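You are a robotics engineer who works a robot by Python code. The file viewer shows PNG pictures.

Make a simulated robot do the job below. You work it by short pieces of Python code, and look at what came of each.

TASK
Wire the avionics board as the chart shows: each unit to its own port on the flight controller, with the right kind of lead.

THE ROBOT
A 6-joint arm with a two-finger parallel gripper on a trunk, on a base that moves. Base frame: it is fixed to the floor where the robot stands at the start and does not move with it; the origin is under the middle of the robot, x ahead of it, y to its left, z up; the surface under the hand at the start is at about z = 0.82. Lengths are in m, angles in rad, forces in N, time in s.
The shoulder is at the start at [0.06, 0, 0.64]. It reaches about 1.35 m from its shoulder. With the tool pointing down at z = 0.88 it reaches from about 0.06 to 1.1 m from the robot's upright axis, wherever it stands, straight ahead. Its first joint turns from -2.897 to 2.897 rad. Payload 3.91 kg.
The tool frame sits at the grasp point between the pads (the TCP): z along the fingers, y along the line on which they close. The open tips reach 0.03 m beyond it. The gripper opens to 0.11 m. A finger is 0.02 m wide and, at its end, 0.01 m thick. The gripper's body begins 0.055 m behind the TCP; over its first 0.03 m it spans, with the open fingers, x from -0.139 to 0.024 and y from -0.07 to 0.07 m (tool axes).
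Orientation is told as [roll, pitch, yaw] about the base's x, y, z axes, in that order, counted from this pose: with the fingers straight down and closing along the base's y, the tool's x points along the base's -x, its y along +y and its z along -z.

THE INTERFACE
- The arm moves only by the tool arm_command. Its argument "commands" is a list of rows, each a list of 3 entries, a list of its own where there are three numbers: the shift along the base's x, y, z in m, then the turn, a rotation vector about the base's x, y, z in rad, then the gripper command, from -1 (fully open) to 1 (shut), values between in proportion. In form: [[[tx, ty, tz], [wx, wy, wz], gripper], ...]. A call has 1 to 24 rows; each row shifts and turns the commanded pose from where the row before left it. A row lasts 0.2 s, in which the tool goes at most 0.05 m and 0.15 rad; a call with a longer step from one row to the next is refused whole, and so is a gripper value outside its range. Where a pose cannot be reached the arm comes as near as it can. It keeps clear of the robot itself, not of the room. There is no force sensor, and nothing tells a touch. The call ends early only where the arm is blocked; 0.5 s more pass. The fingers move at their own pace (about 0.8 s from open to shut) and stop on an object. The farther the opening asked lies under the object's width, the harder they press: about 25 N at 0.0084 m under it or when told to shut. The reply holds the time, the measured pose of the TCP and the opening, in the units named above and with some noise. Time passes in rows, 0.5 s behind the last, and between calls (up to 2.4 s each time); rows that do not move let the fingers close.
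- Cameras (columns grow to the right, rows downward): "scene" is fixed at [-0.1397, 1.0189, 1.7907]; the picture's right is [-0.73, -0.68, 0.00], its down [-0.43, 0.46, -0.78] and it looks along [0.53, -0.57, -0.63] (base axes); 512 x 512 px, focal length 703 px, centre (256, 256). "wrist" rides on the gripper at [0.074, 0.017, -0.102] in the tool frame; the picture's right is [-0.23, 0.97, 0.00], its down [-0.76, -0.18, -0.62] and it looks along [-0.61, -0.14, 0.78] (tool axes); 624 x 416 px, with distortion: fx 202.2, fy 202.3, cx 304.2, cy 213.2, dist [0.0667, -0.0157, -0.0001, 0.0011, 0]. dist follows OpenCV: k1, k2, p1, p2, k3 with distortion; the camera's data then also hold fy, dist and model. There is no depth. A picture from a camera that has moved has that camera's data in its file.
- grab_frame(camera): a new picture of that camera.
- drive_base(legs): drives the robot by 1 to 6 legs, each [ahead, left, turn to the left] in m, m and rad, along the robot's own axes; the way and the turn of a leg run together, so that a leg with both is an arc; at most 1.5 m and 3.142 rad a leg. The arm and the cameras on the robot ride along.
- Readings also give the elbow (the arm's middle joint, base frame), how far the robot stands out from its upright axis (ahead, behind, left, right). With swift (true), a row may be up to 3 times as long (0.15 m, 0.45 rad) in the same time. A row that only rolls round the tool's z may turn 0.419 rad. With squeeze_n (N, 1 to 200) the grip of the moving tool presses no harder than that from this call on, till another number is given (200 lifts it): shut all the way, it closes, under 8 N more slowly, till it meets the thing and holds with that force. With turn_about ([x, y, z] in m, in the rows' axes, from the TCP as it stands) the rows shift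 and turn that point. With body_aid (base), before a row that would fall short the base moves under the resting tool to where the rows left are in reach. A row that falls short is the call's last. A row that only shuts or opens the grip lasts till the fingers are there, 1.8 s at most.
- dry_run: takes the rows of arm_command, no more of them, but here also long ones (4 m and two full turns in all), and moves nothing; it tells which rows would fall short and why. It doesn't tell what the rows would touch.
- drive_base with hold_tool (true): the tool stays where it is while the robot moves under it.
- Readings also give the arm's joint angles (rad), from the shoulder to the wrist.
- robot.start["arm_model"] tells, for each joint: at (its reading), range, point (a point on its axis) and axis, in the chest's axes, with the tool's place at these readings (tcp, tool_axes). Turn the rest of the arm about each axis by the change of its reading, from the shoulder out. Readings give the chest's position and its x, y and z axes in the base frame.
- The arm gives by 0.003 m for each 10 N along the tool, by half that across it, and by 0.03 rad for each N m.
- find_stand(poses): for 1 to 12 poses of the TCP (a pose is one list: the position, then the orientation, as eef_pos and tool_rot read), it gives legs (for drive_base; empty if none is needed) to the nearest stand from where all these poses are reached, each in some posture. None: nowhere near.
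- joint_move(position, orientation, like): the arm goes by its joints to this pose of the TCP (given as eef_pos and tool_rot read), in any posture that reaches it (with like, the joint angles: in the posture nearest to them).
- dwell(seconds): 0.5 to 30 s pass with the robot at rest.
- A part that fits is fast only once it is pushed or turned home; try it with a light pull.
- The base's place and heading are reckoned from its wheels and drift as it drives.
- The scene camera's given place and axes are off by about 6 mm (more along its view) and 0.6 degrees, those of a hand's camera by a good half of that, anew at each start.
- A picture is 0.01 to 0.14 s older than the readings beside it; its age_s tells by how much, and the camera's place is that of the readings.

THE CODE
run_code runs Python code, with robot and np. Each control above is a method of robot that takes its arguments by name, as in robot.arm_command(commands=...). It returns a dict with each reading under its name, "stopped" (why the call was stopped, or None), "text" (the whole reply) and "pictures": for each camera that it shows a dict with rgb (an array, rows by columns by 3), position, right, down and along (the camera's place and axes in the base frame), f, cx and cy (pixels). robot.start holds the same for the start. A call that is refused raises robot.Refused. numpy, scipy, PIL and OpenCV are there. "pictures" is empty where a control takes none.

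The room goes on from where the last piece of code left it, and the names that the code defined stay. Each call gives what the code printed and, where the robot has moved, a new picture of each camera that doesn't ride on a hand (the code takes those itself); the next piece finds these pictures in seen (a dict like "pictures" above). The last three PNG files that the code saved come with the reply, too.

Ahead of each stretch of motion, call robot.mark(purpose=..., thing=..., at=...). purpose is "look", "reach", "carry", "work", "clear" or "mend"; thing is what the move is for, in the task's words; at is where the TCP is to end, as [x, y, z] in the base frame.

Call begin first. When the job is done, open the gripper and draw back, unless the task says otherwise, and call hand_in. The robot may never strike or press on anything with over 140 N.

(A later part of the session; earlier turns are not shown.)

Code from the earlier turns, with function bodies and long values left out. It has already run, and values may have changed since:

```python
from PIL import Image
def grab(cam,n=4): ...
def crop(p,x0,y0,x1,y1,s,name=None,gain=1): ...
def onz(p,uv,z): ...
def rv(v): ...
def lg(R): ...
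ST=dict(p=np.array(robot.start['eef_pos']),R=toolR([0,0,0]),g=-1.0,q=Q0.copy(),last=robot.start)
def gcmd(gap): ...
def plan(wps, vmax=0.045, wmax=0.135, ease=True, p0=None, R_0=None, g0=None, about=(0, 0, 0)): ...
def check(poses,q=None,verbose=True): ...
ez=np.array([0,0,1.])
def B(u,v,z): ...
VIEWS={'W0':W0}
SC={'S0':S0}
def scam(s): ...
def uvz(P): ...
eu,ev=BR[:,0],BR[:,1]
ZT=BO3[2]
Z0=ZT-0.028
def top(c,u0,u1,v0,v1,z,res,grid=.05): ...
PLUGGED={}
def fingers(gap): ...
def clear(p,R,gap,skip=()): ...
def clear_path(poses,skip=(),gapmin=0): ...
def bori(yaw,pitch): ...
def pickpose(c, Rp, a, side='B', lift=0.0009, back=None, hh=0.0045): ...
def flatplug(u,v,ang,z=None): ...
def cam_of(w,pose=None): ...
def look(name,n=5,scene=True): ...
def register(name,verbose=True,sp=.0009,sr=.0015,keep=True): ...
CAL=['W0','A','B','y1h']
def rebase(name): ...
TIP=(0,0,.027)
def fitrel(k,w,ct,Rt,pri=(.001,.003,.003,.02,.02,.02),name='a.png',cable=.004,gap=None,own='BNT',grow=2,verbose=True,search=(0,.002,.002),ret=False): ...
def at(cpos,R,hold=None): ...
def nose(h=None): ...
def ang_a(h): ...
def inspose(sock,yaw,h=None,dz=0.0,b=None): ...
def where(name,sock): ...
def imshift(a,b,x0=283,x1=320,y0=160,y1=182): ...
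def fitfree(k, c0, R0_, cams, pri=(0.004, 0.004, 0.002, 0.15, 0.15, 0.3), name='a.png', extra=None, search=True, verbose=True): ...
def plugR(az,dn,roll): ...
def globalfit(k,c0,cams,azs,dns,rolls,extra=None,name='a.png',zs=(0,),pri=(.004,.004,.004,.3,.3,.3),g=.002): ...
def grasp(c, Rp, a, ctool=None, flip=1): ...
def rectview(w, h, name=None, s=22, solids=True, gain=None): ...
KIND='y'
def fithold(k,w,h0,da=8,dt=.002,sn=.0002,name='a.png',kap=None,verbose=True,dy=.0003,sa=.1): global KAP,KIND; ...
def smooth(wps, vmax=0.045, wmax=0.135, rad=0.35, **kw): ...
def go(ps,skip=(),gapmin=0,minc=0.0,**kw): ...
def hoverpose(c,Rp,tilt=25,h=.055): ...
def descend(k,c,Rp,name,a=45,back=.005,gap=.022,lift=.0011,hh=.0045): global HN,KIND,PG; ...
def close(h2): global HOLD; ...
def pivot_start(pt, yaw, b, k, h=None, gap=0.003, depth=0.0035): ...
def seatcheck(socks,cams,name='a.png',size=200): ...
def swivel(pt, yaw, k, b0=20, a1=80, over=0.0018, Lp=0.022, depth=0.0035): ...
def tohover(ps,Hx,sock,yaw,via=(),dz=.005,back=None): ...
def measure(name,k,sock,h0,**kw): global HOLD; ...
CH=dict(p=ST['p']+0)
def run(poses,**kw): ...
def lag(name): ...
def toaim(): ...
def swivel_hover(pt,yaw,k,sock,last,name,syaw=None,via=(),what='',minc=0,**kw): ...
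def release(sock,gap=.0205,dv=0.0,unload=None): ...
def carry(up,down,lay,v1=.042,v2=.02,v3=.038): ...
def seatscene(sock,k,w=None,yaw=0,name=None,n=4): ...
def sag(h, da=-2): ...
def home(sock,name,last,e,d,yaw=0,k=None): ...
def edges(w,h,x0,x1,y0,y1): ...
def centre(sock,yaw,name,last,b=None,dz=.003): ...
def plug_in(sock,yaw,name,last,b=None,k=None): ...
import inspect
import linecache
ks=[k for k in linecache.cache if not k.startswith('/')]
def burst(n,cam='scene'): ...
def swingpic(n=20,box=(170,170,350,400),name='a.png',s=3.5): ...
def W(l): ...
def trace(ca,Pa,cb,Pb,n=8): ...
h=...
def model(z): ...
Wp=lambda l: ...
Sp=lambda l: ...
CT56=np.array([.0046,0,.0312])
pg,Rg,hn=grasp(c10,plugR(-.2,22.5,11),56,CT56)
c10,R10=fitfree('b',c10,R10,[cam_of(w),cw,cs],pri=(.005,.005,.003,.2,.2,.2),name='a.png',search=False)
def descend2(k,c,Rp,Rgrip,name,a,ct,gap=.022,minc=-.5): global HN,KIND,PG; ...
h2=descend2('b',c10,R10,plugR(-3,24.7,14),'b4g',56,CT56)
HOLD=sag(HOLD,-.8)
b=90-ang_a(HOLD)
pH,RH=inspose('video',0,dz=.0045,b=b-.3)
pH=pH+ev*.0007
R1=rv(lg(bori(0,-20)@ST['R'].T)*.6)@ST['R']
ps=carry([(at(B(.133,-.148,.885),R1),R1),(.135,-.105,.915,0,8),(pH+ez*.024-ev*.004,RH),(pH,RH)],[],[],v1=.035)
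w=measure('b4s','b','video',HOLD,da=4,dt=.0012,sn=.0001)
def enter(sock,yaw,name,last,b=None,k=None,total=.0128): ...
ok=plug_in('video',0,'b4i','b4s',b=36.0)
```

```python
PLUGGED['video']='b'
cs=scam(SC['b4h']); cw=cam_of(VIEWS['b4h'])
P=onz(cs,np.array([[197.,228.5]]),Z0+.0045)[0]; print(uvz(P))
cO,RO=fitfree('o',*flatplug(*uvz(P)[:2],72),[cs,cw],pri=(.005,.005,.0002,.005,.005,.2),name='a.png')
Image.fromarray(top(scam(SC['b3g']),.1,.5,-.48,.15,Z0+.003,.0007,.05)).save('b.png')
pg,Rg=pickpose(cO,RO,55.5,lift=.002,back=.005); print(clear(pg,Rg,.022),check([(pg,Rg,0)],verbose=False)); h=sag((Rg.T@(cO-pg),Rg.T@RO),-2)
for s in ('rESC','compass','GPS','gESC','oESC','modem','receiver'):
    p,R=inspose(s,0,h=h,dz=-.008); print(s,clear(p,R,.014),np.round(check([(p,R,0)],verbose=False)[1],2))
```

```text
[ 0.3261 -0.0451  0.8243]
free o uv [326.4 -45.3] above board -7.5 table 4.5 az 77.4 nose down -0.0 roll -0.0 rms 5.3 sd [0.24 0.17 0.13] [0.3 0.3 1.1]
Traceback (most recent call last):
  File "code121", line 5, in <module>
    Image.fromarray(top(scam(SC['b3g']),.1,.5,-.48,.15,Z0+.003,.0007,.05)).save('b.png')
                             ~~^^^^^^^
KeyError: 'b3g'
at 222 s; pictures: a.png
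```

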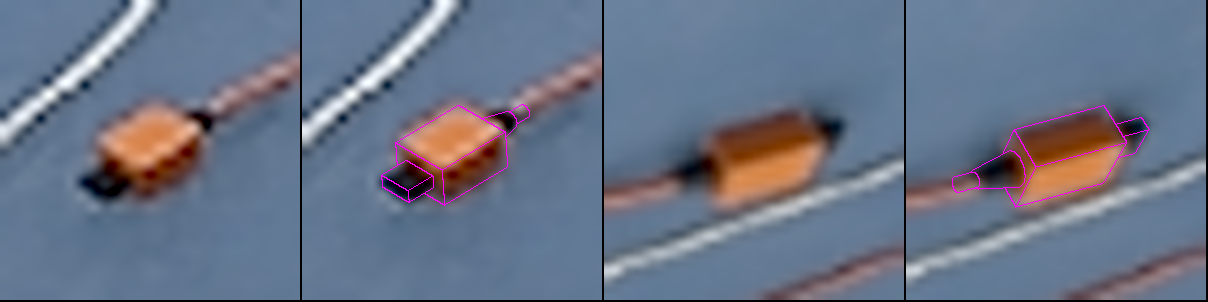

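```python
Image.fromarray(top(scam(SC['b3h']),.1,.5,-.48,.15,Z0+.003,.0007,.05)).save('b.png')
pg,Rg=pickpose(cO,RO,55.5,lift=.002,back=.005); print(clear(pg,Rg,.022),check([(pg,Rg,0)],verbose=False)); h=sag((Rg.T@(cO-pg),Rg.T@RO),-2)
for s in ('rESC','compass','GPS','gESC','oESC','modem','receiver'):
    p,R=inspose(s,0,h=h,dz=-.008); print(s,clear(p,R,.014),np.round(check([(p,R,0)],verbose=False)[1],2))
for k in ks:
    pass
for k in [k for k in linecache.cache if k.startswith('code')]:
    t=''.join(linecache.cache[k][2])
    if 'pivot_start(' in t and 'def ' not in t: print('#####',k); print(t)
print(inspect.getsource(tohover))
```

```text
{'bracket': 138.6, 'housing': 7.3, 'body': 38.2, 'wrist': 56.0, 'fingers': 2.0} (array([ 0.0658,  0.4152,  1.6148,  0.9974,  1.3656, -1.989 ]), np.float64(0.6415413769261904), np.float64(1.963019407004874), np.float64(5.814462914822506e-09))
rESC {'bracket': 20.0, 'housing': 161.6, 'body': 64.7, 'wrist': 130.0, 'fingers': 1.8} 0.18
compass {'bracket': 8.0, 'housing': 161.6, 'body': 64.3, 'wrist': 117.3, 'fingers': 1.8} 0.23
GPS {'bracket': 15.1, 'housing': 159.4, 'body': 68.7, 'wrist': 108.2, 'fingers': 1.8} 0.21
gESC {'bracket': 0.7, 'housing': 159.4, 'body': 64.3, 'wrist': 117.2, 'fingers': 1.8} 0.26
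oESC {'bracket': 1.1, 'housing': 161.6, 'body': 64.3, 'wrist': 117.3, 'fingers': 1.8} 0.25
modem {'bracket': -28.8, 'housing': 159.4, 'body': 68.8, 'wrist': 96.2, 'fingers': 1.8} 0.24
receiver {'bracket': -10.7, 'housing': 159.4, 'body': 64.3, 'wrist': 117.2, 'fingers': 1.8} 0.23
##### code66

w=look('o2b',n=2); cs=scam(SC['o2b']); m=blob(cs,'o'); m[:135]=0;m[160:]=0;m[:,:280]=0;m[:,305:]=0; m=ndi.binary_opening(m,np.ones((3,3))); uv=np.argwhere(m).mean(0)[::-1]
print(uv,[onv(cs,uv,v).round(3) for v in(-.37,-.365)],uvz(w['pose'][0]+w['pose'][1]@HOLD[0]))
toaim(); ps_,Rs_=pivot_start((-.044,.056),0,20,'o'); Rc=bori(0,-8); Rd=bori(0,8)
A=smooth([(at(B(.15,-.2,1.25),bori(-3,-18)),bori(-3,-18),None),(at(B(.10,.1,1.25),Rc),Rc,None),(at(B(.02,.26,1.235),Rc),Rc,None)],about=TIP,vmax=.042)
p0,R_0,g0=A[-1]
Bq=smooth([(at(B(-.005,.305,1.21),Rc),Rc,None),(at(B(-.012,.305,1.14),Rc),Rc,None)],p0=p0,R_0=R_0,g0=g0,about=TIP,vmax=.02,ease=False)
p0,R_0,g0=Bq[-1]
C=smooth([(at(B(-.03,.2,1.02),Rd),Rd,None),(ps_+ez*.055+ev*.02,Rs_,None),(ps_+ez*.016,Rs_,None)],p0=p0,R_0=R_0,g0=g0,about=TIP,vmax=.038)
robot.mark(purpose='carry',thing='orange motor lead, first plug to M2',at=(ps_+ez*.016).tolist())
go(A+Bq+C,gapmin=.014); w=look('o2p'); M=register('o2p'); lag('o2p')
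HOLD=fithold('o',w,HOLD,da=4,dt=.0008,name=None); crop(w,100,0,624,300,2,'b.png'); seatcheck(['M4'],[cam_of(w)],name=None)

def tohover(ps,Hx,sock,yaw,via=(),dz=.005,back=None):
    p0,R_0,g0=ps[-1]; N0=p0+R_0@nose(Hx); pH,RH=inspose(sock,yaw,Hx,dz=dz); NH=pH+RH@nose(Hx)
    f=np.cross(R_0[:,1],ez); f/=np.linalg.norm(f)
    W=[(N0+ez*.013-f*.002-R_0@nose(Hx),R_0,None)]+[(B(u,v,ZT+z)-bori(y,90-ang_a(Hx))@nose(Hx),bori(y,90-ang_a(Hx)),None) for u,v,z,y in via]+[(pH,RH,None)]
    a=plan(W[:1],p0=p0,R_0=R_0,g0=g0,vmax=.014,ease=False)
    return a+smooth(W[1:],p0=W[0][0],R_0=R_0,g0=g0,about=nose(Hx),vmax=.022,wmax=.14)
at 222 s; pictures: b.png
```

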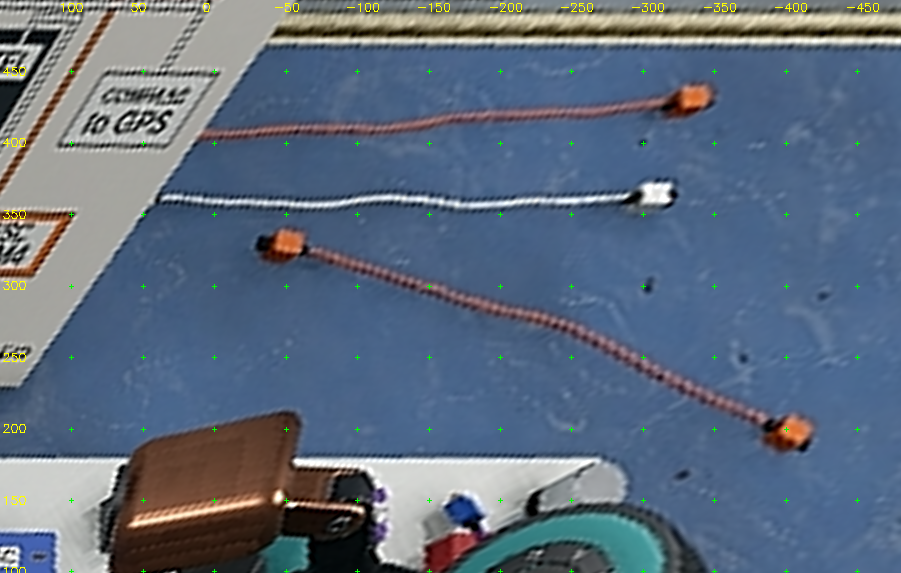

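```python
cO=np.r_[cO[:2],Z0+.0045]; ph,Rh=hoverpose(cO,RO,tilt=36,h=.045)
p0,R_0=release('video',gap=.0205,unload=.0045,dv=0.0)
robot.mark(purpose='reach',thing='orange motor lead for the red ESC, first plug',at=(cO+ez*.025).tolist())
go(smooth([(p0+ez*.025+eu*.03-ev*.003,bori(2,26),None),(B(.24,-.055,.94),bori(30,-8),gcmd(.023)),(ph,Rh,gcmd(.023))],about=TIP,wmax=.145),skip=('video',))
w=look('o3h'); register('o3h'); lag('o3h')
cO,RO=fitfree('o',cO,RO,[cam_of(w),cs],pri=(.005,.005,.001,.005,.005,.2),name='a.png')
seatcheck(['video','camera'],[scam(SC['o3h'])],name=None)
```

```text
t 222.7 pos [0.6714, 0.1149, 0.8926] dp mm [-0.2 -1.5 -0.7] dr deg [-0.19  0.23  0.02] gap 0.0197 stopped None
rows 14 margin 0.18 step 0.18 err 0.0000 {'bracket': 40.0, 'housing': 101.5, 'body': 105.7, 'wrist': 144.8, 'fingers': 16.8}
t 226.0 pos [0.8519, 0.1254, 0.897] dp mm [ 0.8 -1.8  1.9] dr deg [-0.13  0.14  0.1 ] gap 0.0229 stopped None
o3h cam-read mm [ 0.4  1.1 -1.1] [ 0.09  0.01 -0.1 ] est-cmd [ 0.9 -1.4  1.5] [-0.07  0.15  0.03]
no features
true pose - aim (u,v,z) mm [ 0.6 -1.6  1.5]
free o uv [326.6 -43.5] above board -7.1 table 4.9 az 80.3 nose down -0.1 roll 0.1 rms 4.5 sd [0.11 0.2  0.17] [0.3 0.2 0.4]
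video above seat mm 0.10 rms 10.4; camera above seat mm 0.40 rms 10.9;
at 226 s; pictures: scene, a.png
```

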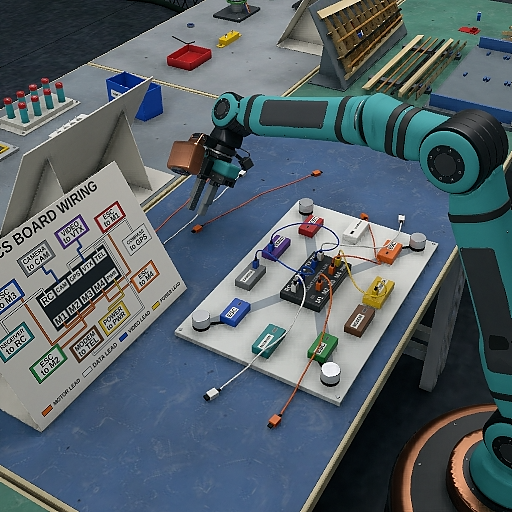

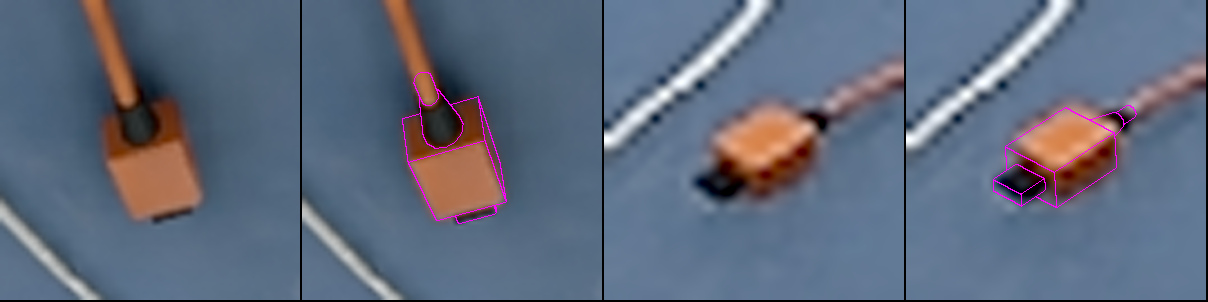

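```python
cO=np.r_[cO[:2],Z0+.0045]
rebase('o3h'); ST['p']=ST['p']*.7+CH['p']*.3; h2=descend('o',cO,RO,'o3g',a=55.5,back=.0048,lift=.002); lag('o3g'); Image.open('a.png').resize((668,334)).save('b.png')
d=HN[1].T@(h2[0]-HN[0]); assert np.abs(d).max()<.0025
close(h2); w=look('o3c',n=3,scene=False); print(w['gap']); HOLD=fithold('o',w,HOLD,da=0,dt=.0012,name='a.png',sn=.0001); toaim()
```

```text
rows 5 margin 0.60 step 0.09 err 0.0000 {'bracket': 138.6, 'housing': 7.3, 'body': 38.2, 'wrist': 56.1, 'fingers': 2.0}
t 228.0 pos [0.8522, 0.1196, 0.8475] dp mm [0.1 0.9 0.8] dr deg [-0.2  -0.17 -0.18] gap 0.0229 stopped None
o3g cam-read mm [ 0.8  2.1 -0.4] [-0.04  0.12  0.1 ] est-cmd [0.3 1.7 0.7] [-0.23 -0.09 -0.11]
plug off its planned place (along, across, up) mm [-1.6   0.25  1.12]
true pose - aim (u,v,z) mm [1.1 0.5 1.7]
t 228.5 pos [0.8522, 0.1198, 0.8474] dp mm [0.4 1.1 0.7] dr deg [ 0.24  0.17 -0.11] gap 0.0131 stopped None
o3c cam-read mm [-1.4  1.5 -0.5] [0.01 0.02 0.13] est-cmd [-0.1  1.7  0.6] [ 0.25  0.19 -0.02]
0.0131
hold: start t 0.0 a 0 shift [0.01 0.18 0.09] a 55.3 rms 3.9 sd 0.09 0.7 c [ 4.63 -0.12 30.54] nose [-4.47 -0.12 43.7 ]
at 229 s; pictures: scene, b.png, a.png
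```

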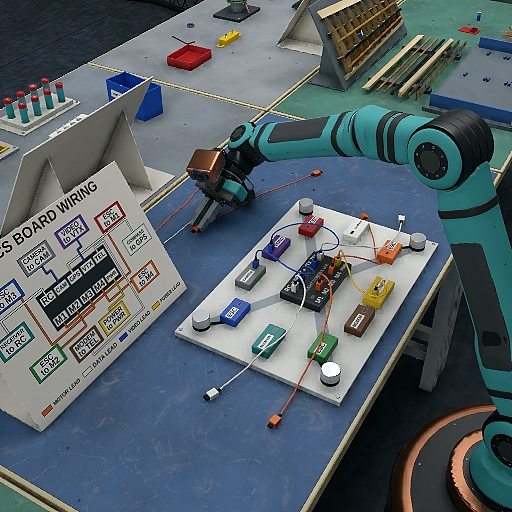

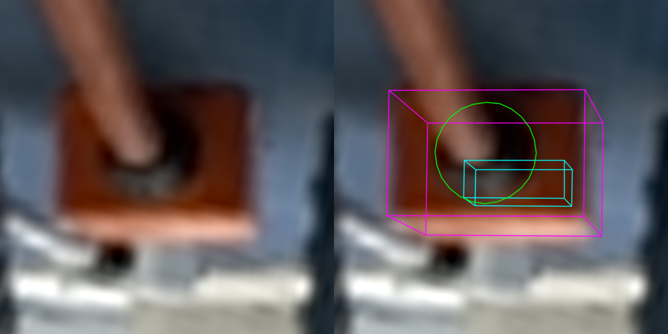

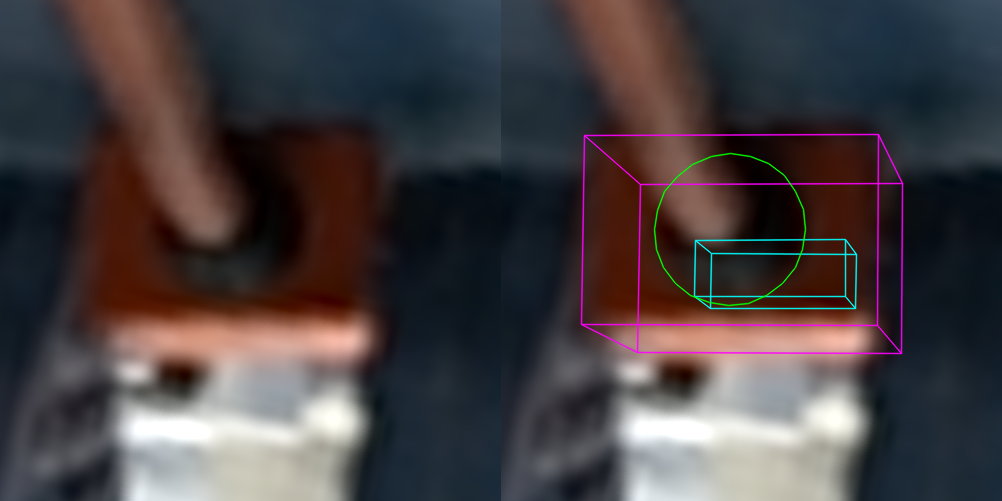

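```python
HOLD=sag(HOLD,-1.5); b=90-ang_a(HOLD); pH,RH=inspose('rESC',0,dz=.0045,b=b-.3)
ps=carry([(.315,-.068,.875,74,-46),(.22,-.145,.945,38,-8),(.115,-.155,.925,6,27),(pH+ez*.02,RH),(pH,RH)],[],[],v1=.038)
robot.mark(purpose='carry',thing='orange motor lead, first plug into the red ESC',at=(pH-ez*.012).tolist())
go(ps,gapmin=.014); w=measure('o3s','o','rESC',HOLD,da=4,dt=.0012,sn=.0001); lag('o3s'); crop(w,0,0,624,300,2,'c.png');
```

```text
rows 18 margin 0.14 step 0.13 err 0.0000 {'bracket': 32.7, 'housing': 14.2, 'body': 43.6, 'wrist': 62.6, 'fingers': 6.1}
t 232.6 pos [0.6685, -0.0041, 0.8936] dp mm [0.3 0.4 1.2] dr deg [ 0.11  0.15 -0.12] gap 0.013 stopped None
o3s cam-read mm [1.5 0.6 0.4] [ 0.02 -0.13 -0.03] est-cmd [0.8 0.7 1.4] [ 0.12  0.06 -0.15]
reg o3s shift uvz mm [ 0.02 -0.59 -0.39] [0.02 0.02 0.07] sd [0.1  0.12 0.18] n 8 med 0.10 {}
hold: start t -0.4 a 0 shift [ 0.02  0.19 -0.13] a 53.2 rms 4.6 sd 0.12 0.8 c [ 4.62 -0.11 30.56] nose [-4.97 -0.11 43.36]
nose - socket mm [ 0.91 -0.04  5.5 ] axis lean u,v deg [0.9 0.2] yaw -0.1
true pose - aim (u,v,z) mm [ 1.  -0.1  1. ]
at 233 s; pictures: scene, a.png, c.png
```

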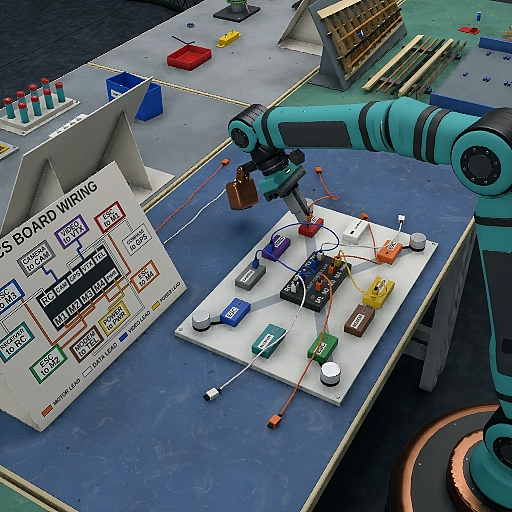

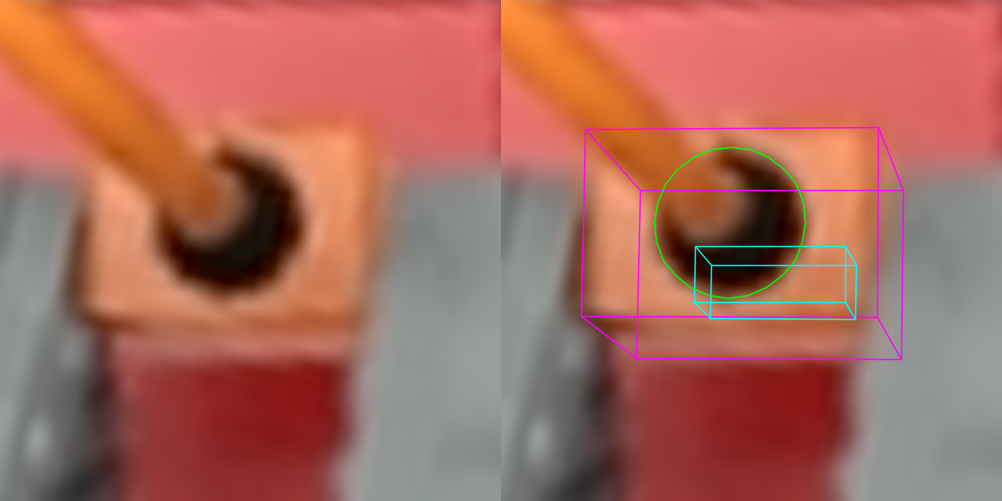

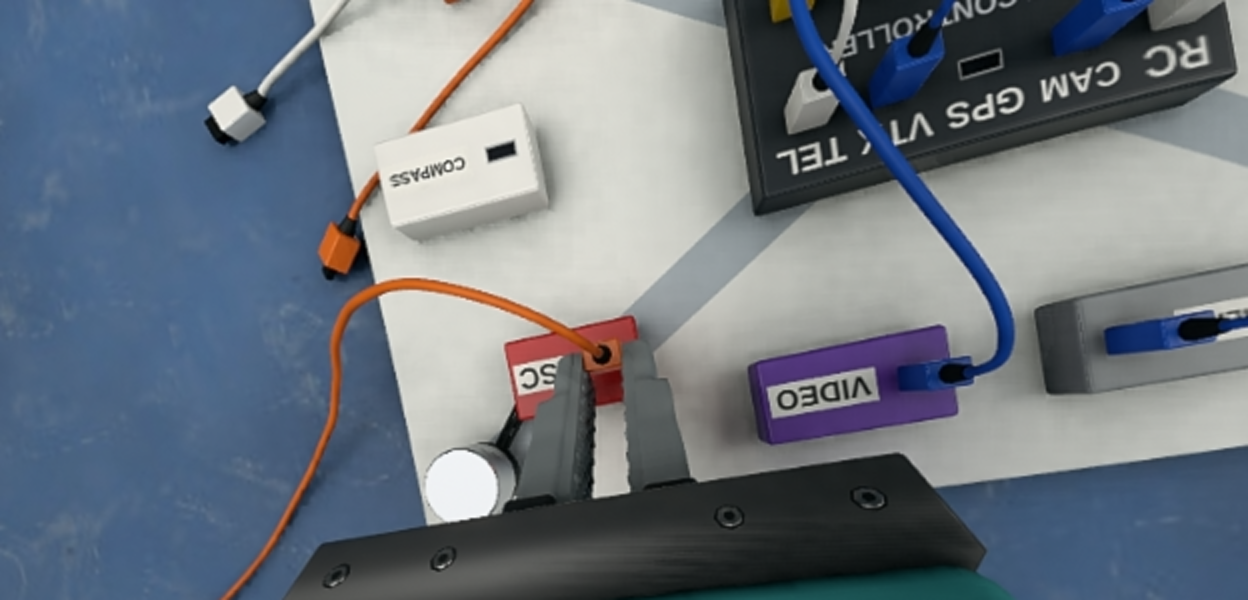

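```python
CAL.append('o3s'); ok=enter('rESC',0,'o3i','o3s',b=36.4); print(ok)
```

```text
t 233.8 pos [0.6676, -0.004, 0.8851] dp mm [-0.9  0.5  3.9] dr deg [-0.15  0.24 -0.07] gap 0.013 stopped None
o3it cam-read mm [-0.   0.1 -0.5] [-0.04 -0.1  -0.06] est-cmd [-0.9  0.5  3.8] [-0.17  0.17 -0.11]
reg o3it shift uvz mm [ 1.02 -0.73 -0.56] [0.09 0.03 0.03] sd [0.09 0.13 0.17] n 7 med 0.09 {}
nose - socket mm [ 0.03 -0.07 -3.22] axis lean u,v deg [ 0.2 -0. ] yaw -0.1
true pose - aim (u,v,z) mm [ 1.3 -0.2  4.2]
plug shift in the fingers px [ 0.02 -0.34  0.97]
t 234.5 pos [0.6684, -0.0048, 0.8805] dp mm [-0.1 -0.3  5.6] dr deg [-0.06  0.26 -0.14] gap 0.013 stopped None
o3iu cam-read mm [ 0.2  1.9 -0.1] [ 0.08  0.07 -0.06] est-cmd [0.  0.4 5.6] [ 0.    0.31 -0.18]
reg o3iu shift uvz mm [ 0.24 -0.53 -0.14] [-0.01  0.    0.06] sd [0.08 0.11 0.16] n 7 med 0.10 {}
nose - socket mm [ 0.03 -0.13 -7.25] axis lean u,v deg [0.1 0.1] yaw -0.1
true pose - aim (u,v,z) mm [ 1.3 -0.3  6.4]
pressing mm 5.4 plug shift px [ 0.03 -0.33  0.97]
rESC scene: above seat -1.0 mm [32. 30. 31. 32. 34. 34. 34. 34.]
True
at 235 s; pictures: scene
```

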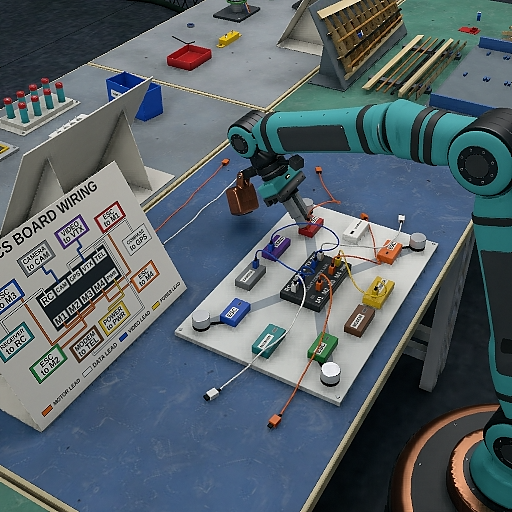

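```python
PLUGGED['rESC']='o'
s_,_=grab('scene',8); cs=scam(s_)
P=onz(cs,np.array([[319.,170.]]),Z0+.0045)[0]; print(uvz(P))
cP,RP=globalfit('o',P,[cs],np.arange(-80,0,10),[0],[0,90],name='a.png',pri=(.005,.005,.0003,.05,.05,.3))
crop(cs,235,150,395,320,6,'b.png');
crop(VIEWS['b4iu'],100,0,624,230,2,'c.png');
```

```text
[ 0.1954 -0.4149  0.8243]
free o uv [ 197.6 -414.1] above board -7.5 table 4.5 az -55.3 nose down -2.4 roll 1.7 rms 5.1 sd [0.37 0.52 0.27] [2.6 1.8 2.3]
at 235 s; pictures: a.png, b.png, c.png
```

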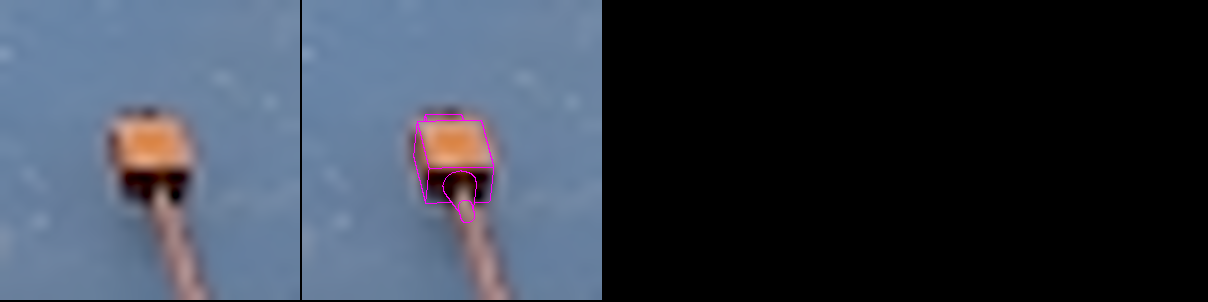

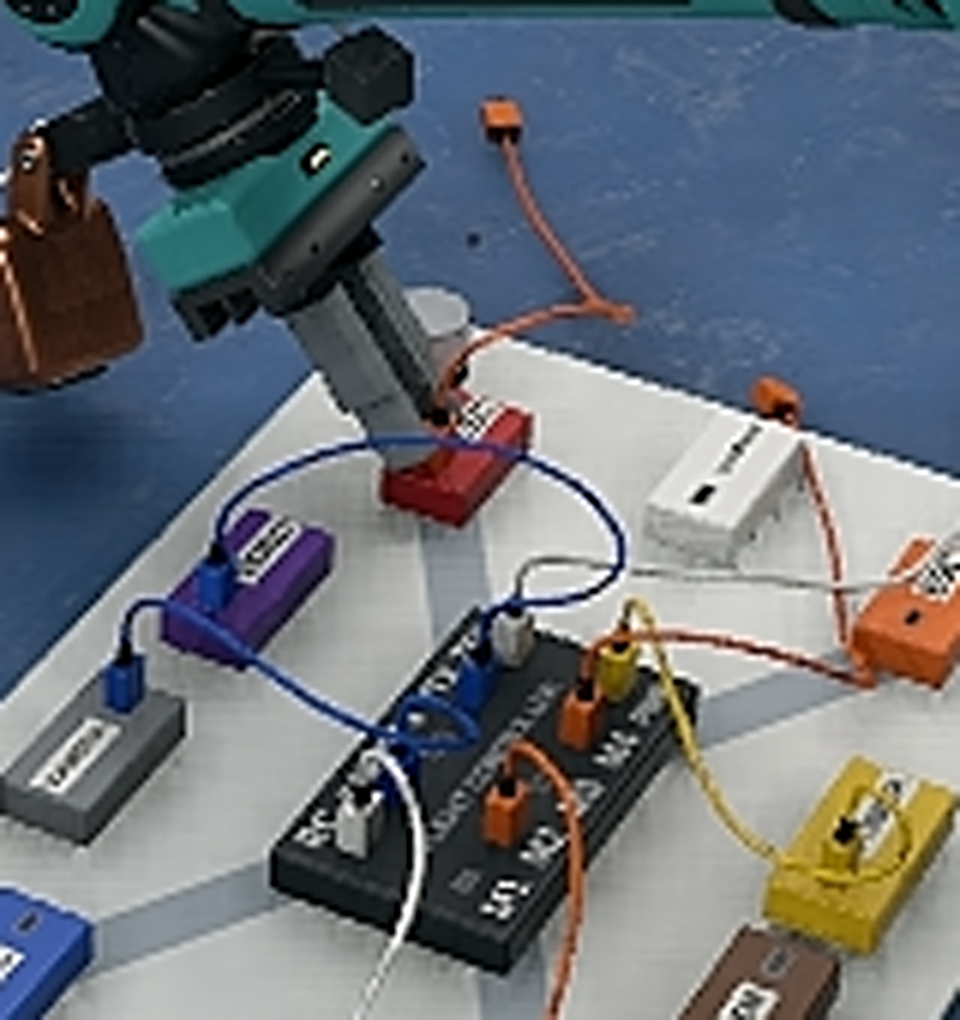

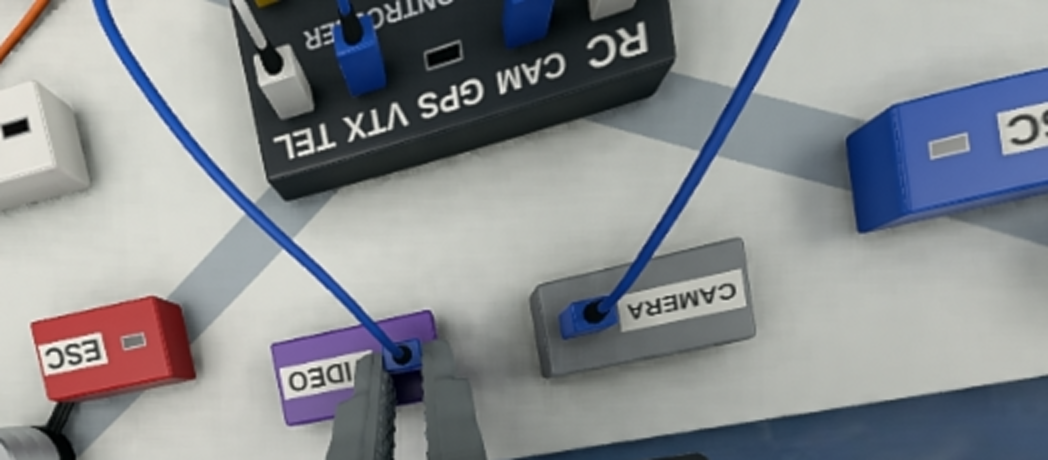

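```python
cw=cam_of(VIEWS['b4iu']); Wp=lambda l:np.array(l)/2+[100,0]; Sp=lambda l:np.array(l)/6+[235,150]
Lc=Sp([(125,640),(132,612),(155,602),(200,625),(250,660),(310,700),(370,732),(420,746),(460,744),(474,730),(455,710),(425,702),(403,715),(402,740)])
print(trace(cw,Wp([(620,290),(660,238),(700,175),(740,100),(770,40),(788,5)]),cs,Lc[:10]).round(0))
Lv=Sp([(217,540),(228,505),(270,470),(330,448),(400,440),(470,443),(540,462),(590,495),(620,540),(612,580),(570,600),(510,605),(487,625)])
print(trace(cw,Wp([(370,320),(320,265),(260,210),(200,150),(150,85),(110,15)]),cs,Lv).round(0))
for z in (.03,.045,.06,.075): print(z,(uvz(onz(cs,Lc[6:12],ZT+z))[:,:2]*1e3).round(0).tolist())
```

```text
[[122.  37.  30.   0.]
 [115.  40.  48.   0.]
 [106.  45.  58.   0.]
 [ 96.  51.  63.   0.]
 [ 87.  56.  66.   1.]
 [ 84.  58.  68.   1.]]
[[ 118.  -37.   46.    2.]
 [ 105.  -44.   59.    2.]
 [  91.  -55.   65.    1.]
 [  20. -105.  -10.    1.]
 [  59.  -75.   66.    0.]
 [   5. -103.   33.    0.]]
0.03 [[26.0, 39.0], [8.0, 37.0], [-3.0, 29.0], [-4.0, 21.0], [6.0, 14.0], [17.0, 16.0]]
0.045 [[18.0, 55.0], [1.0, 53.0], [-10.0, 46.0], [-11.0, 37.0], [-1.0, 31.0], [9.0, 32.0]]
0.06 [[10.0, 71.0], [-7.0, 69.0], [-18.0, 62.0], [-19.0, 54.0], [-9.0, 48.0], [2.0, 49.0]]
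0.075 [[2.0, 87.0], [-15.0, 86.0], [-25.0, 78.0], [-26.0, 70.0], [-16.0, 64.0], [-6.0, 65.0]]
at 235 s; pictures: none, as the robot has not moved
```

```python
cP,RP=flatplug(.1976,-.4141,-55.3); ph,Rh=hoverpose(cP,RP,tilt=30,h=.042)
p0,R_0=release('rESC',gap=.0205,unload=.0054,dv=0.0)
robot.mark(purpose='reach',thing='orange motor lead of the red ESC, second plug for M1',at=(cP+ez*.025).tolist())
go(smooth([(p0+ez*.04+eu*.035,bori(-2,26),None),(B(.18,-.29,.955),bori(-25,-4),gcmd(.023)),(ph,Rh,gcmd(.023))],about=TIP,wmax=.145),skip=('rESC',))
w=look('o4h'); register('o4h'); lag('o4h')
cP,RP=fitfree('o',cP,RP,[cam_of(w),cs],pri=(.005,.005,.001,.005,.005,.2),name='a.png')
seatcheck(['rESC'],[scam(SC['o4h'])],name=None)
```

```text
t 235.5 pos [0.6676, -0.0039, 0.8903] dp mm [ 0.1  0.7 -2. ] dr deg [-0.34  0.03 -0.3 ] gap 0.0205 stopped None
rows 12 margin 0.19 step 0.16 err 0.0000 {'bracket': 39.4, 'housing': 113.1, 'body': 81.4, 'wrist': 148.5, 'fingers': 17.4}
t 238.5 pos [0.7961, -0.2419, 0.8933] dp mm [-0.7 -2.4 -0.1] dr deg [-0.06 -0.21 -0.13] gap 0.0219 stopped None
o4h cam-read mm [ 0.6  0.1 -0.4] [ 0.03  0.07 -0.04] est-cmd [-0.5 -2.4 -0.3] [-0.04 -0.16 -0.16]
no features
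true pose - aim (u,v,z) mm [-1.  -2.2 -0.3]
free o uv [ 197.5 -415.1] above board -8.1 table 3.9 az -55.2 nose down -0.2 roll 0.0 rms 4.7 sd [0.11 0.21 0.21] [0.3 0.2 0.3]
rESC above seat mm -0.66 rms 13.3;
at 238 s; pictures: scene, a.png
```

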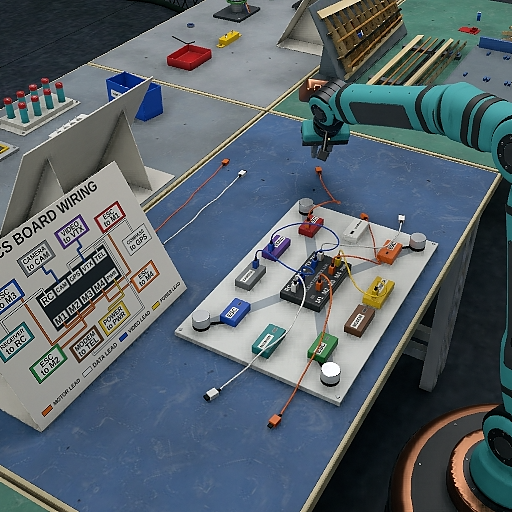

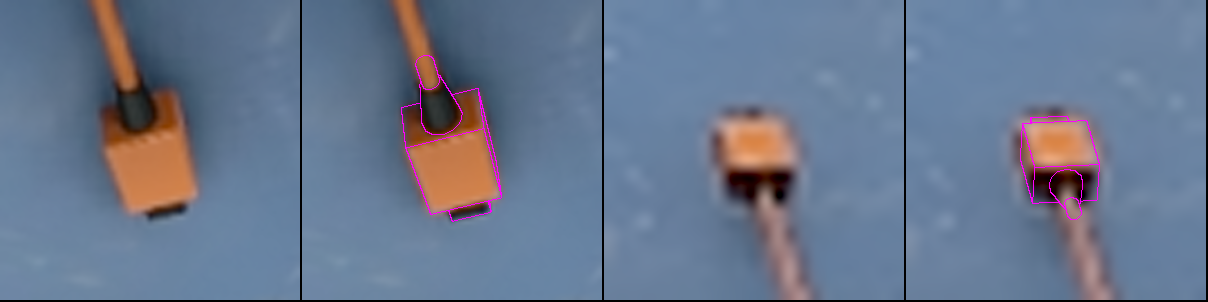

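```python
cP=np.r_[cP[:2],Z0+.0043]
rebase('o4h'); ST['p']=ST['p']*.7+CH['p']*.3; h2=descend('o',cP,RP,'o4g',a=45,back=.005,lift=.002); lag('o4g'); Image.open('a.png').resize((668,334)).save('b.png')
d=HN[1].T@(h2[0]-HN[0]); assert np.abs(d).max()<.0025
close(h2); w=look('o4c',n=3,scene=False); print(w['gap']); HOLD=fithold('o',w,HOLD,da=0,dt=.0012,name='a.png',sn=.0001); toaim()
ps_,Rs_=pivot_start((.108,.072),0,20,'o')
ps=carry([(.197,-.40,.88,-52,-36),(.20,-.27,.975,-28,-8),(.16,-.08,.975,-6,12),(ps_+ez*.07+eu*.02+ev*.004,Rs_),(ps_+ez*.036+eu*.008+ev*.005,Rs_),(ps_+ez*.016,Rs_)],[],[],v1=.04)
print(len(ps),check(ps),clear_path(ps,gapmin=.014))
for p,R,g in ps: print((uvz(p+R@HOLD[0])*1e3).round(0),end=' ')
```

```text
rows 4 margin 0.65 step 0.18 err 0.0000 {'bracket': 135.8, 'housing': 29.6, 'body': 51.7, 'wrist': 81.3, 'fingers': 1.8}
t 239.7 pos [0.7915, -0.2339, 0.8496] dp mm [0.7 0.8 0. ] dr deg [-0.07  0.1   0.1 ] gap 0.0219 stopped None
o4g cam-read mm [0.7 0.2 0.1] [ 0.07  0.05 -0.11] est-cmd [1.  0.9 0.1] [-0.02  0.13  0.02]
plug off its planned place (along, across, up) mm [ 0.01 -0.89  0.46]
true pose - aim (u,v,z) mm [ 0.5 -0.9 -0.1]
t 240.4 pos [0.791, -0.235, 0.8504] dp mm [1.  0.5 0.8] dr deg [0.14 0.21 0.18] gap 0.0132 stopped None
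o4c cam-read mm [-0.   1.7 -0.6] [-0.09 -0.07 -0.14] est-cmd [1.  1.1 0.6] [0.08 0.17 0.08]
0.0132
hold: start t 0.0 a 0 shift [0.01 0.09 0.08] a 45.1 rms 4.7 sd 0.1 0.6 c [ 3.81 -0.21 31.4 ] nose [-7.48 -0.21 42.74]
rows 18 limit margin 0.30 maxstep 0.27 err 0.0000 min|q5| 0.55 q [-0.35  0.14  1.74  0.04  1.61  0.12]
18 (array([-0.3454,  0.1394,  1.7422,  0.0438,  1.6066,  0.122 ]), np.float64(0.3020095090071011), np.float64(0.268302216561347), np.float64(8.456237120367322e-06)) {'bracket': 85.9, 'housing': 37.6, 'body': 59.0, 'wrist': 89.8, 'fingers': 8.0}
[ 197. -410.  843.] [ 197. -397.  878.] [ 198. -372.  900.] [ 199. -346.  919.] [ 199. -319.  938.] [ 199. -291.  956.] [ 196. -257.  969.] [ 189. -220.  974.] [ 181. -182.  975.] [ 174. -145.  975.] [ 165. -107.  974.] [156. -70. 969.] [147. -34. 961.] [137.   2. 952.] [127.  38. 941.] [117.  72. 929.] [104.  76. 894.] [ 97.  72. 877.]
at 240 s; pictures: scene, b.png, a.png
```

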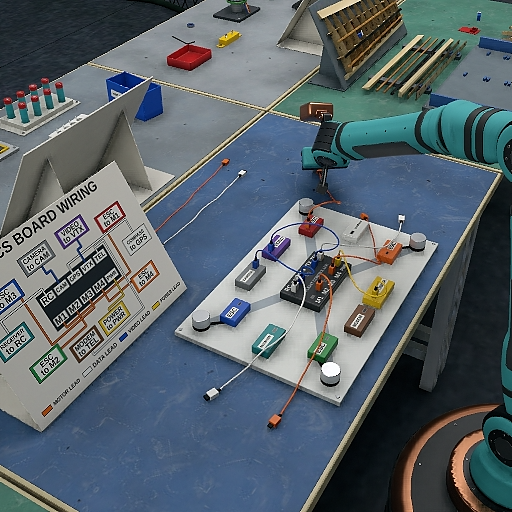

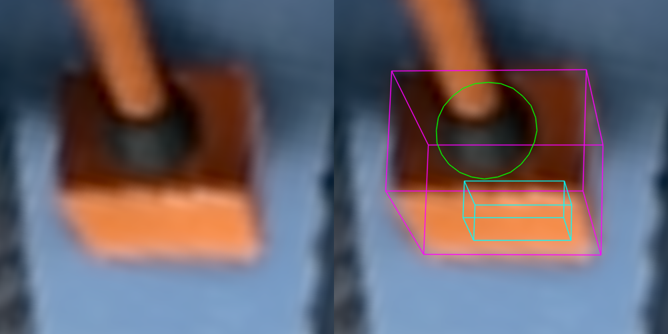

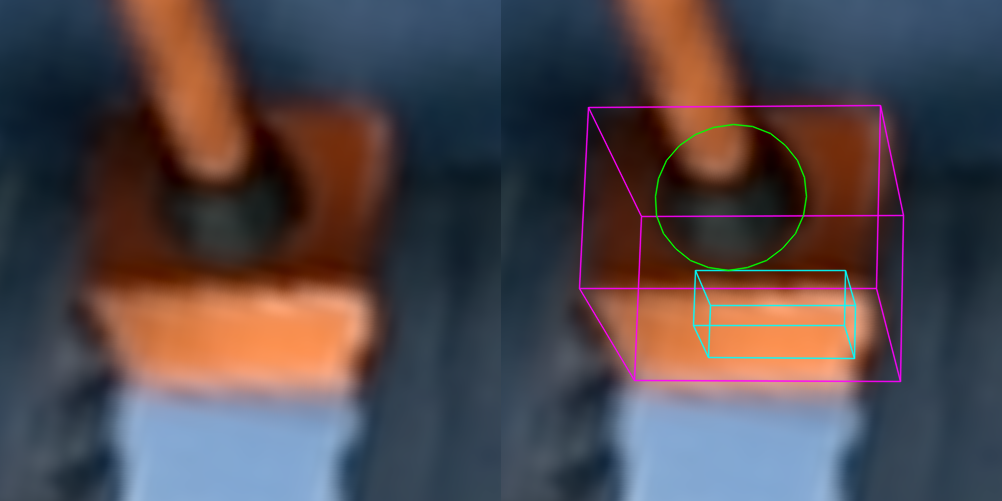

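```python
PT=(.108,.070); ps_,Rs_=pivot_start(PT,-4,20,'o')
ps=carry([(.197,-.40,.88,-52,-36),(.20,-.27,.975,-28,-8),(.16,-.08,.98,-10,12),(ps_+ez*.075+eu*.02+ev*.002,Rs_),(ps_+ez*.036+eu*.008+ev*.003,Rs_),(ps_+ez*.016,Rs_)],[],[],v1=.038)
robot.mark(purpose='carry',thing='orange motor lead of the red ESC, second plug to M1',at=(ps_+ez*.016).tolist())
go(ps,gapmin=.014); w=look('o4p'); M=register('o4p'); lag('o4p')
HOLD=fithold('o',w,HOLD,da=4,dt=.0008,name='a.png'); crop(w,0,0,624,300,2,'b.png'); crop(SC['o4p'],215,170,395,330,5,'c.png');
```

```text
rows 18 margin 0.30 step 0.27 err 0.0000 {'bracket': 85.9, 'housing': 37.5, 'body': 58.9, 'wrist': 89.7, 'fingers': 7.9}
t 245.1 pos [0.6162, 0.2067, 0.9057] dp mm [ 0.1 -0.4  1. ] dr deg [-0.18  0.09  0.2 ] gap 0.0132 stopped None
o4p cam-read mm [-0.8  0.2  0.9] [ 0.2  -0.09 -0.08] est-cmd [-0.2 -0.3  1.3] [-0.04  0.02  0.14]
reg o4p shift uvz mm [-0.2  -1.04  0.73] [ 0.02 -0.09  0.11] sd [0.1  0.13 0.13] n 10 med 0.09 {'M3': 0.6}
true pose - aim (u,v,z) mm [-0.5 -1.3  2. ]
hold: start t 0.0 a 0 shift [0.04 0.12 0.11] a 43.9 rms 4.5 sd 0.11 0.6 c [ 3.71 -0.18 31.35] nose [-7.81 -0.18 42.45]
at 245 s; pictures: scene, a.png, b.png, c.png
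```

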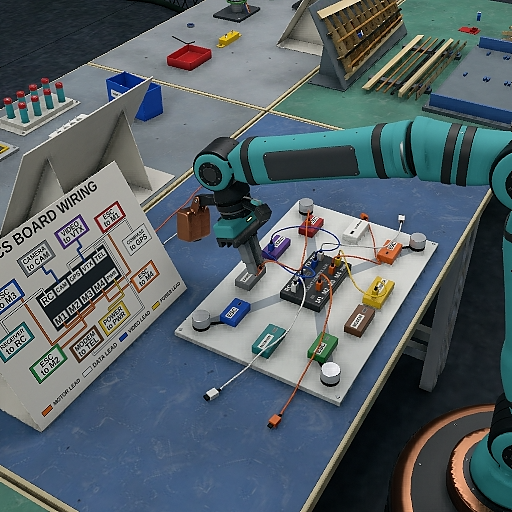

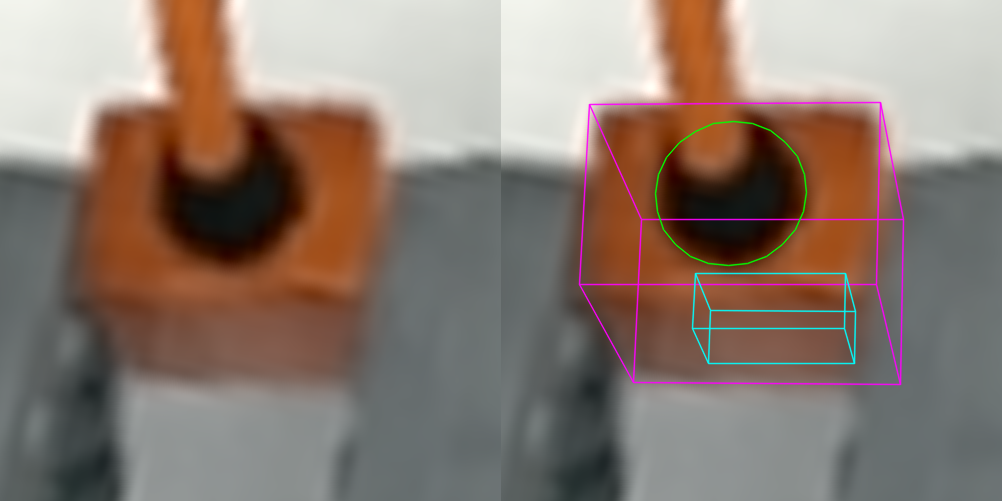

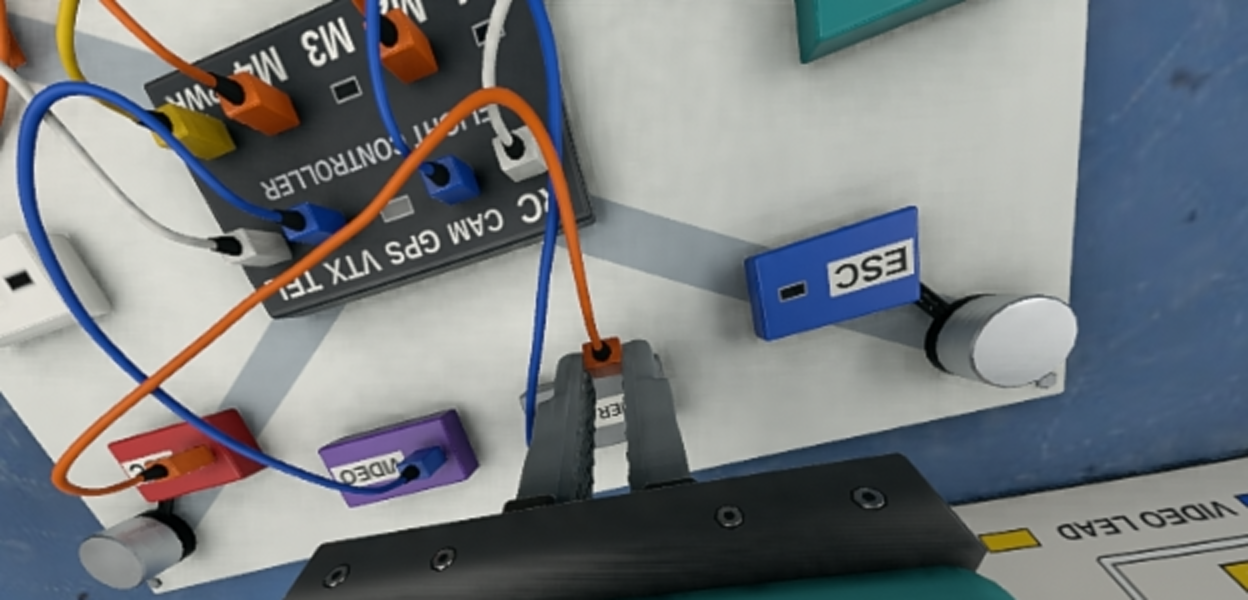

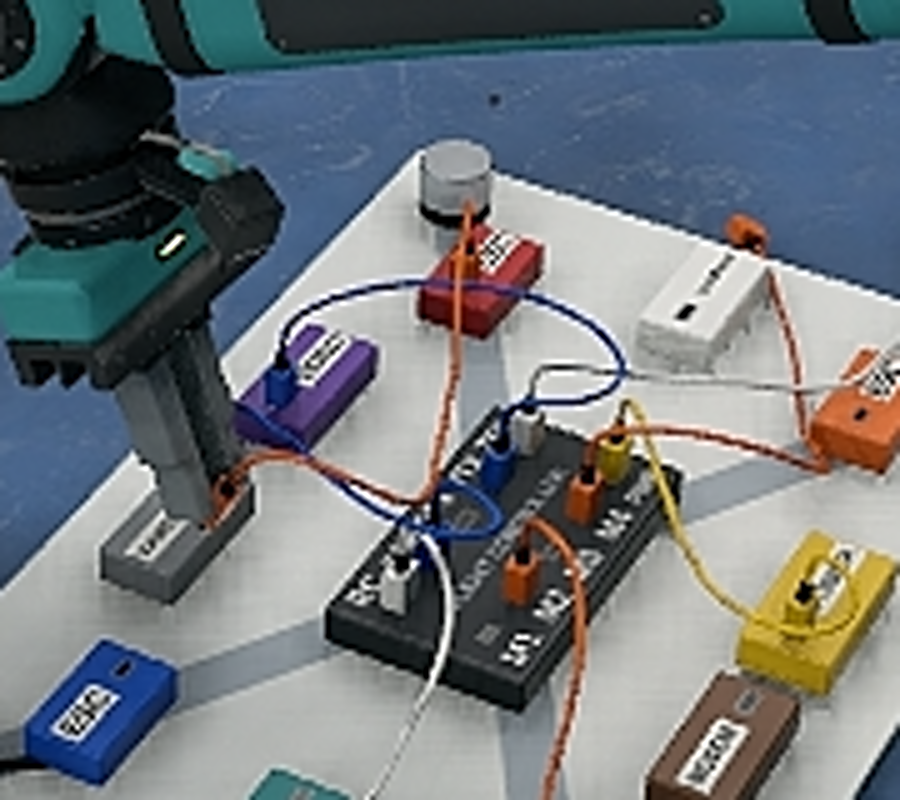

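```python
cw=cam_of(w); cs=scam(SC['o4p']); Wp=lambda l:np.array(l)/2; Sp=lambda l:np.array(l)/5+[215,170]
Lc=Sp([(240,408),(300,450),(350,495),(400,520),(450,535),(490,530),(500,515),(480,492),(450,483),(435,495),(433,515)])
print(trace(cw,Wp([(540,300),(552,200),(555,100),(548,45),(537,3)]),cs,Lc[:7]).round(0))
print(trace(cw,Wp([(372,3),(374,60),(385,120),(405,152)]),cs,Lc[5:]).round(0))
print('white',trace(cw,Wp([(497,125),(488,80),(493,35),(505,3)]),cs,Sp([(400,555),(408,535),(425,535),(445,565),(450,610),(440,665),(410,730),(375,795)])).round(0))
print('orange',trace(cw,Wp([(590,290),(570,200),(535,120),(495,95),(450,115),(370,215),(270,290),(150,385),(70,465)]),cs,Sp([(235,475),(260,457),(300,458),(350,478),(400,498),(425,497),(440,450),(455,380),(460,290),(468,205)])).round(0))
for z in (.045,.055,.065): print(z,(uvz(onz(cs,Lc[4:8],ZT+z))[:,:2]*1e3).round(0).tolist())
```

```text
[[71. 60. 62.  1.]
 [49. 72. 66.  0.]
 [29. 79. 64.  0.]
 [19. 81. 64.  0.]
 [11. 81. 63.  0.]]
[[-13.  36.  42.   0.]
 [  0.  33.  47.   0.]
 [ -1.  16.  15.   0.]
 [ 17.  27.  36.   0.]]
white [[  1.  48. -12.   0.]
 [ 10.  60.  39.   0.]
 [  4.  66.  46.   0.]
 [  3.  72.  51.   0.]]
orange [[  72.   75.   64.    1.]
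 [  51.   77.   72.    0.]
 [  33.   74.   68.    1.]
 [  22.   65.   59.    0.]
 [  17.   48.   47.    0.]
 [  29.    7.   34.    0.]
 [  43.  -35.   39.    2.]
 [  62.  -77.   57.    2.]
 [  80. -116.   61.    3.]]
0.045 [[-3.0, 60.0], [-15.0, 50.0], [-15.0, 40.0], [-1.0, 31.0]]
0.055 [[-8.0, 71.0], [-20.0, 61.0], [-20.0, 51.0], [-7.0, 42.0]]
0.065 [[-13.0, 82.0], [-25.0, 72.0], [-24.0, 62.0], [-12.0, 53.0]]
at 245 s; pictures: none, as the robot has not moved
```

```python
def tohover(ps,Hx,sock,yaw,via=(),dz=.005,back=None,vmax=.028,off=(0,0)):
    p0,R_0,g0=ps[-1]; N0=p0+R_0@nose(Hx); pH,RH=inspose(sock,yaw,Hx,dz=dz); pH=pH+eu*OFFH[0]+ev*OFFH[1]
    f=np.cross(R_0[:,1],ez); f/=np.linalg.norm(f)
    W=[(N0+ez*.013-f*.002-R_0@nose(Hx),R_0,None)]+[(B(u,v,ZT+z)-bori(y,90-ang_a(Hx))@nose(Hx),bori(y,90-ang_a(Hx)),None) for u,v,z,y in via]+[(pH,RH,None)]
    a=plan(W[:1],p0=p0,R_0=R_0,g0=g0,vmax=.014,ease=False)
    return a+smooth(W[1:],p0=W[0][0],R_0=R_0,g0=g0,about=nose(Hx),vmax=vmax,wmax=.14)
OFFH=(.0005,.0005)
sv=(ST['p'].copy(),ST['R'].copy()); rebase('o4p'); ps,Hx=swivel(PT,-4,'o'); via=[(.09,.075,.075,-3),(.02,.085,.084,0),(-.042,.08,.078,0),(-.041,.076,.022,0)]
hv=tohover(ps,Hx,'M1',0,via=via,dz=.004); print(len(ps),len(hv),clear_path(ps+hv,gapmin=.009),check(ps+hv)); print(Hx[0])
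for p,R,g in hv:
    F=uvz(p+fingers(.013)@R.T); t=F[F[:,2]<F[:,2].min()+.006]; print((uvz(p+R@nose(Hx))*1e3-[0,0,ZT*1e3]).round(0),'tips u',(t[:,0].min()*1e3).round(0),(t[:,0].max()*1e3).round(0),'z',((t[:,2].min()-ZT)*1e3).round(0))
ST['p'],ST['R']=sv
```

```text
rows 21 limit margin 0.41 maxstep 0.06 err 0.0000 min|q5| 1.42 q [-0.36 -0.12  2.01  0.02  1.42  0.13]
9 12 {'bracket': 49.3, 'housing': 172.0, 'body': 71.2, 'wrist': 143.7, 'fingers': 7.3} (array([-0.3574, -0.1167,  2.0127,  0.0245,  1.4186,  0.1341]), np.float64(0.40898624133917627), np.float64(0.056650542009311744), np.float64(4.7551586503664555e-07))
[ 0.007  -0.0002  0.0331]
[106.  70.   9.] tips u 103.0 125.0 z 26.0
[103.  71.  23.] tips u 100.0 121.0 z 39.0
[96. 73. 50.] tips u 93.0 115.0 z 66.0
[82. 76. 72.] tips u 79.0 100.0 z 88.0
[56. 80. 79.] tips u 54.0 74.0 z 96.0
[29. 83. 82.] tips u 27.0 46.0 z 99.0
[ 1. 83. 82.] tips u -1.0 19.0 z 98.0
[-26.  81.  79.] tips u -28.0 -9.0 z 95.0
[-42.  79.  60.] tips u -44.0 -24.0 z 76.0
[-41.  77.  32.] tips u -43.0 -24.0 z 48.0
[-29.  66.  12.] tips u -31.0 -11.0 z 28.0
[-20.  58.   4.] tips u -22.0 -2.0 z 20.0
at 245 s; pictures: none, as the robot has not moved
```

```python
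via=[(.09,.075,.075,-3),(.02,.085,.084,0),(-.046,.081,.078,0),(-.044,.078,.022,0)]
w=swivel_hover(PT,-4,'o','M1','o4p','o4s',syaw=0,via=via,what='orange motor lead of the red ESC, second plug')
crop(w,100,0,624,300,2,'b.png'); crop(SC['o4s'],235,190,395,330,5,'c.png');
```

```text
rows 9 margin 0.41 step 0.03 err 0.0000 {'bracket': 69.7, 'housing': 172.0, 'body': 71.2, 'wrist': 143.7, 'fingers': 7.3}
t 247.3 pos [0.6248, 0.2097, 0.8921] dp mm [-0.9  1.2 -1.6] dr deg [-0.32  0.62 -0.05] gap 0.0135 stopped None
rows 13 margin 0.45 step 0.05 err 0.0000 {'bracket': 49.3, 'housing': 176.3, 'body': 72.0, 'wrist': 145.3, 'fingers': 17.0}
t 250.4 pos [0.5047, 0.1711, 0.9007] dp mm [ 1.5  0.5 -0.5] dr deg [-0.33  0.19 -0.26] gap 0.0133 stopped None
expected [ 0.007  -0.0002  0.0331]
o4s cam-read mm [-1.1  2.8  0.5] [-0.03 -0.09  0.04] est-cmd [ 1.1  1.5 -0.3] [-0.35  0.13 -0.23]
reg o4s shift uvz mm [-0.22 -0.88  0.54] [ 0.07 -0.03  0.02] sd [0.09 0.06 0.07] n 12 med 0.13 {'Lreceiver': 0.7}
hold: start t -1.6 a 8 shift [-0.02 -0.08 -1.61] a 87.5 rms 4.3 sd 0.13 0.7 c [ 8.57 -0.38 33.36] nose [ 7.87 -0.38 49.34]
nose - socket mm [-2.25  0.46  4.41] axis lean u,v deg [-7.6 -0.2] yaw -0.2
true pose - aim (u,v,z) mm [ 0.7 -1.   2.3]
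at 251 s; pictures: scene, a.png, b.png, c.png
```

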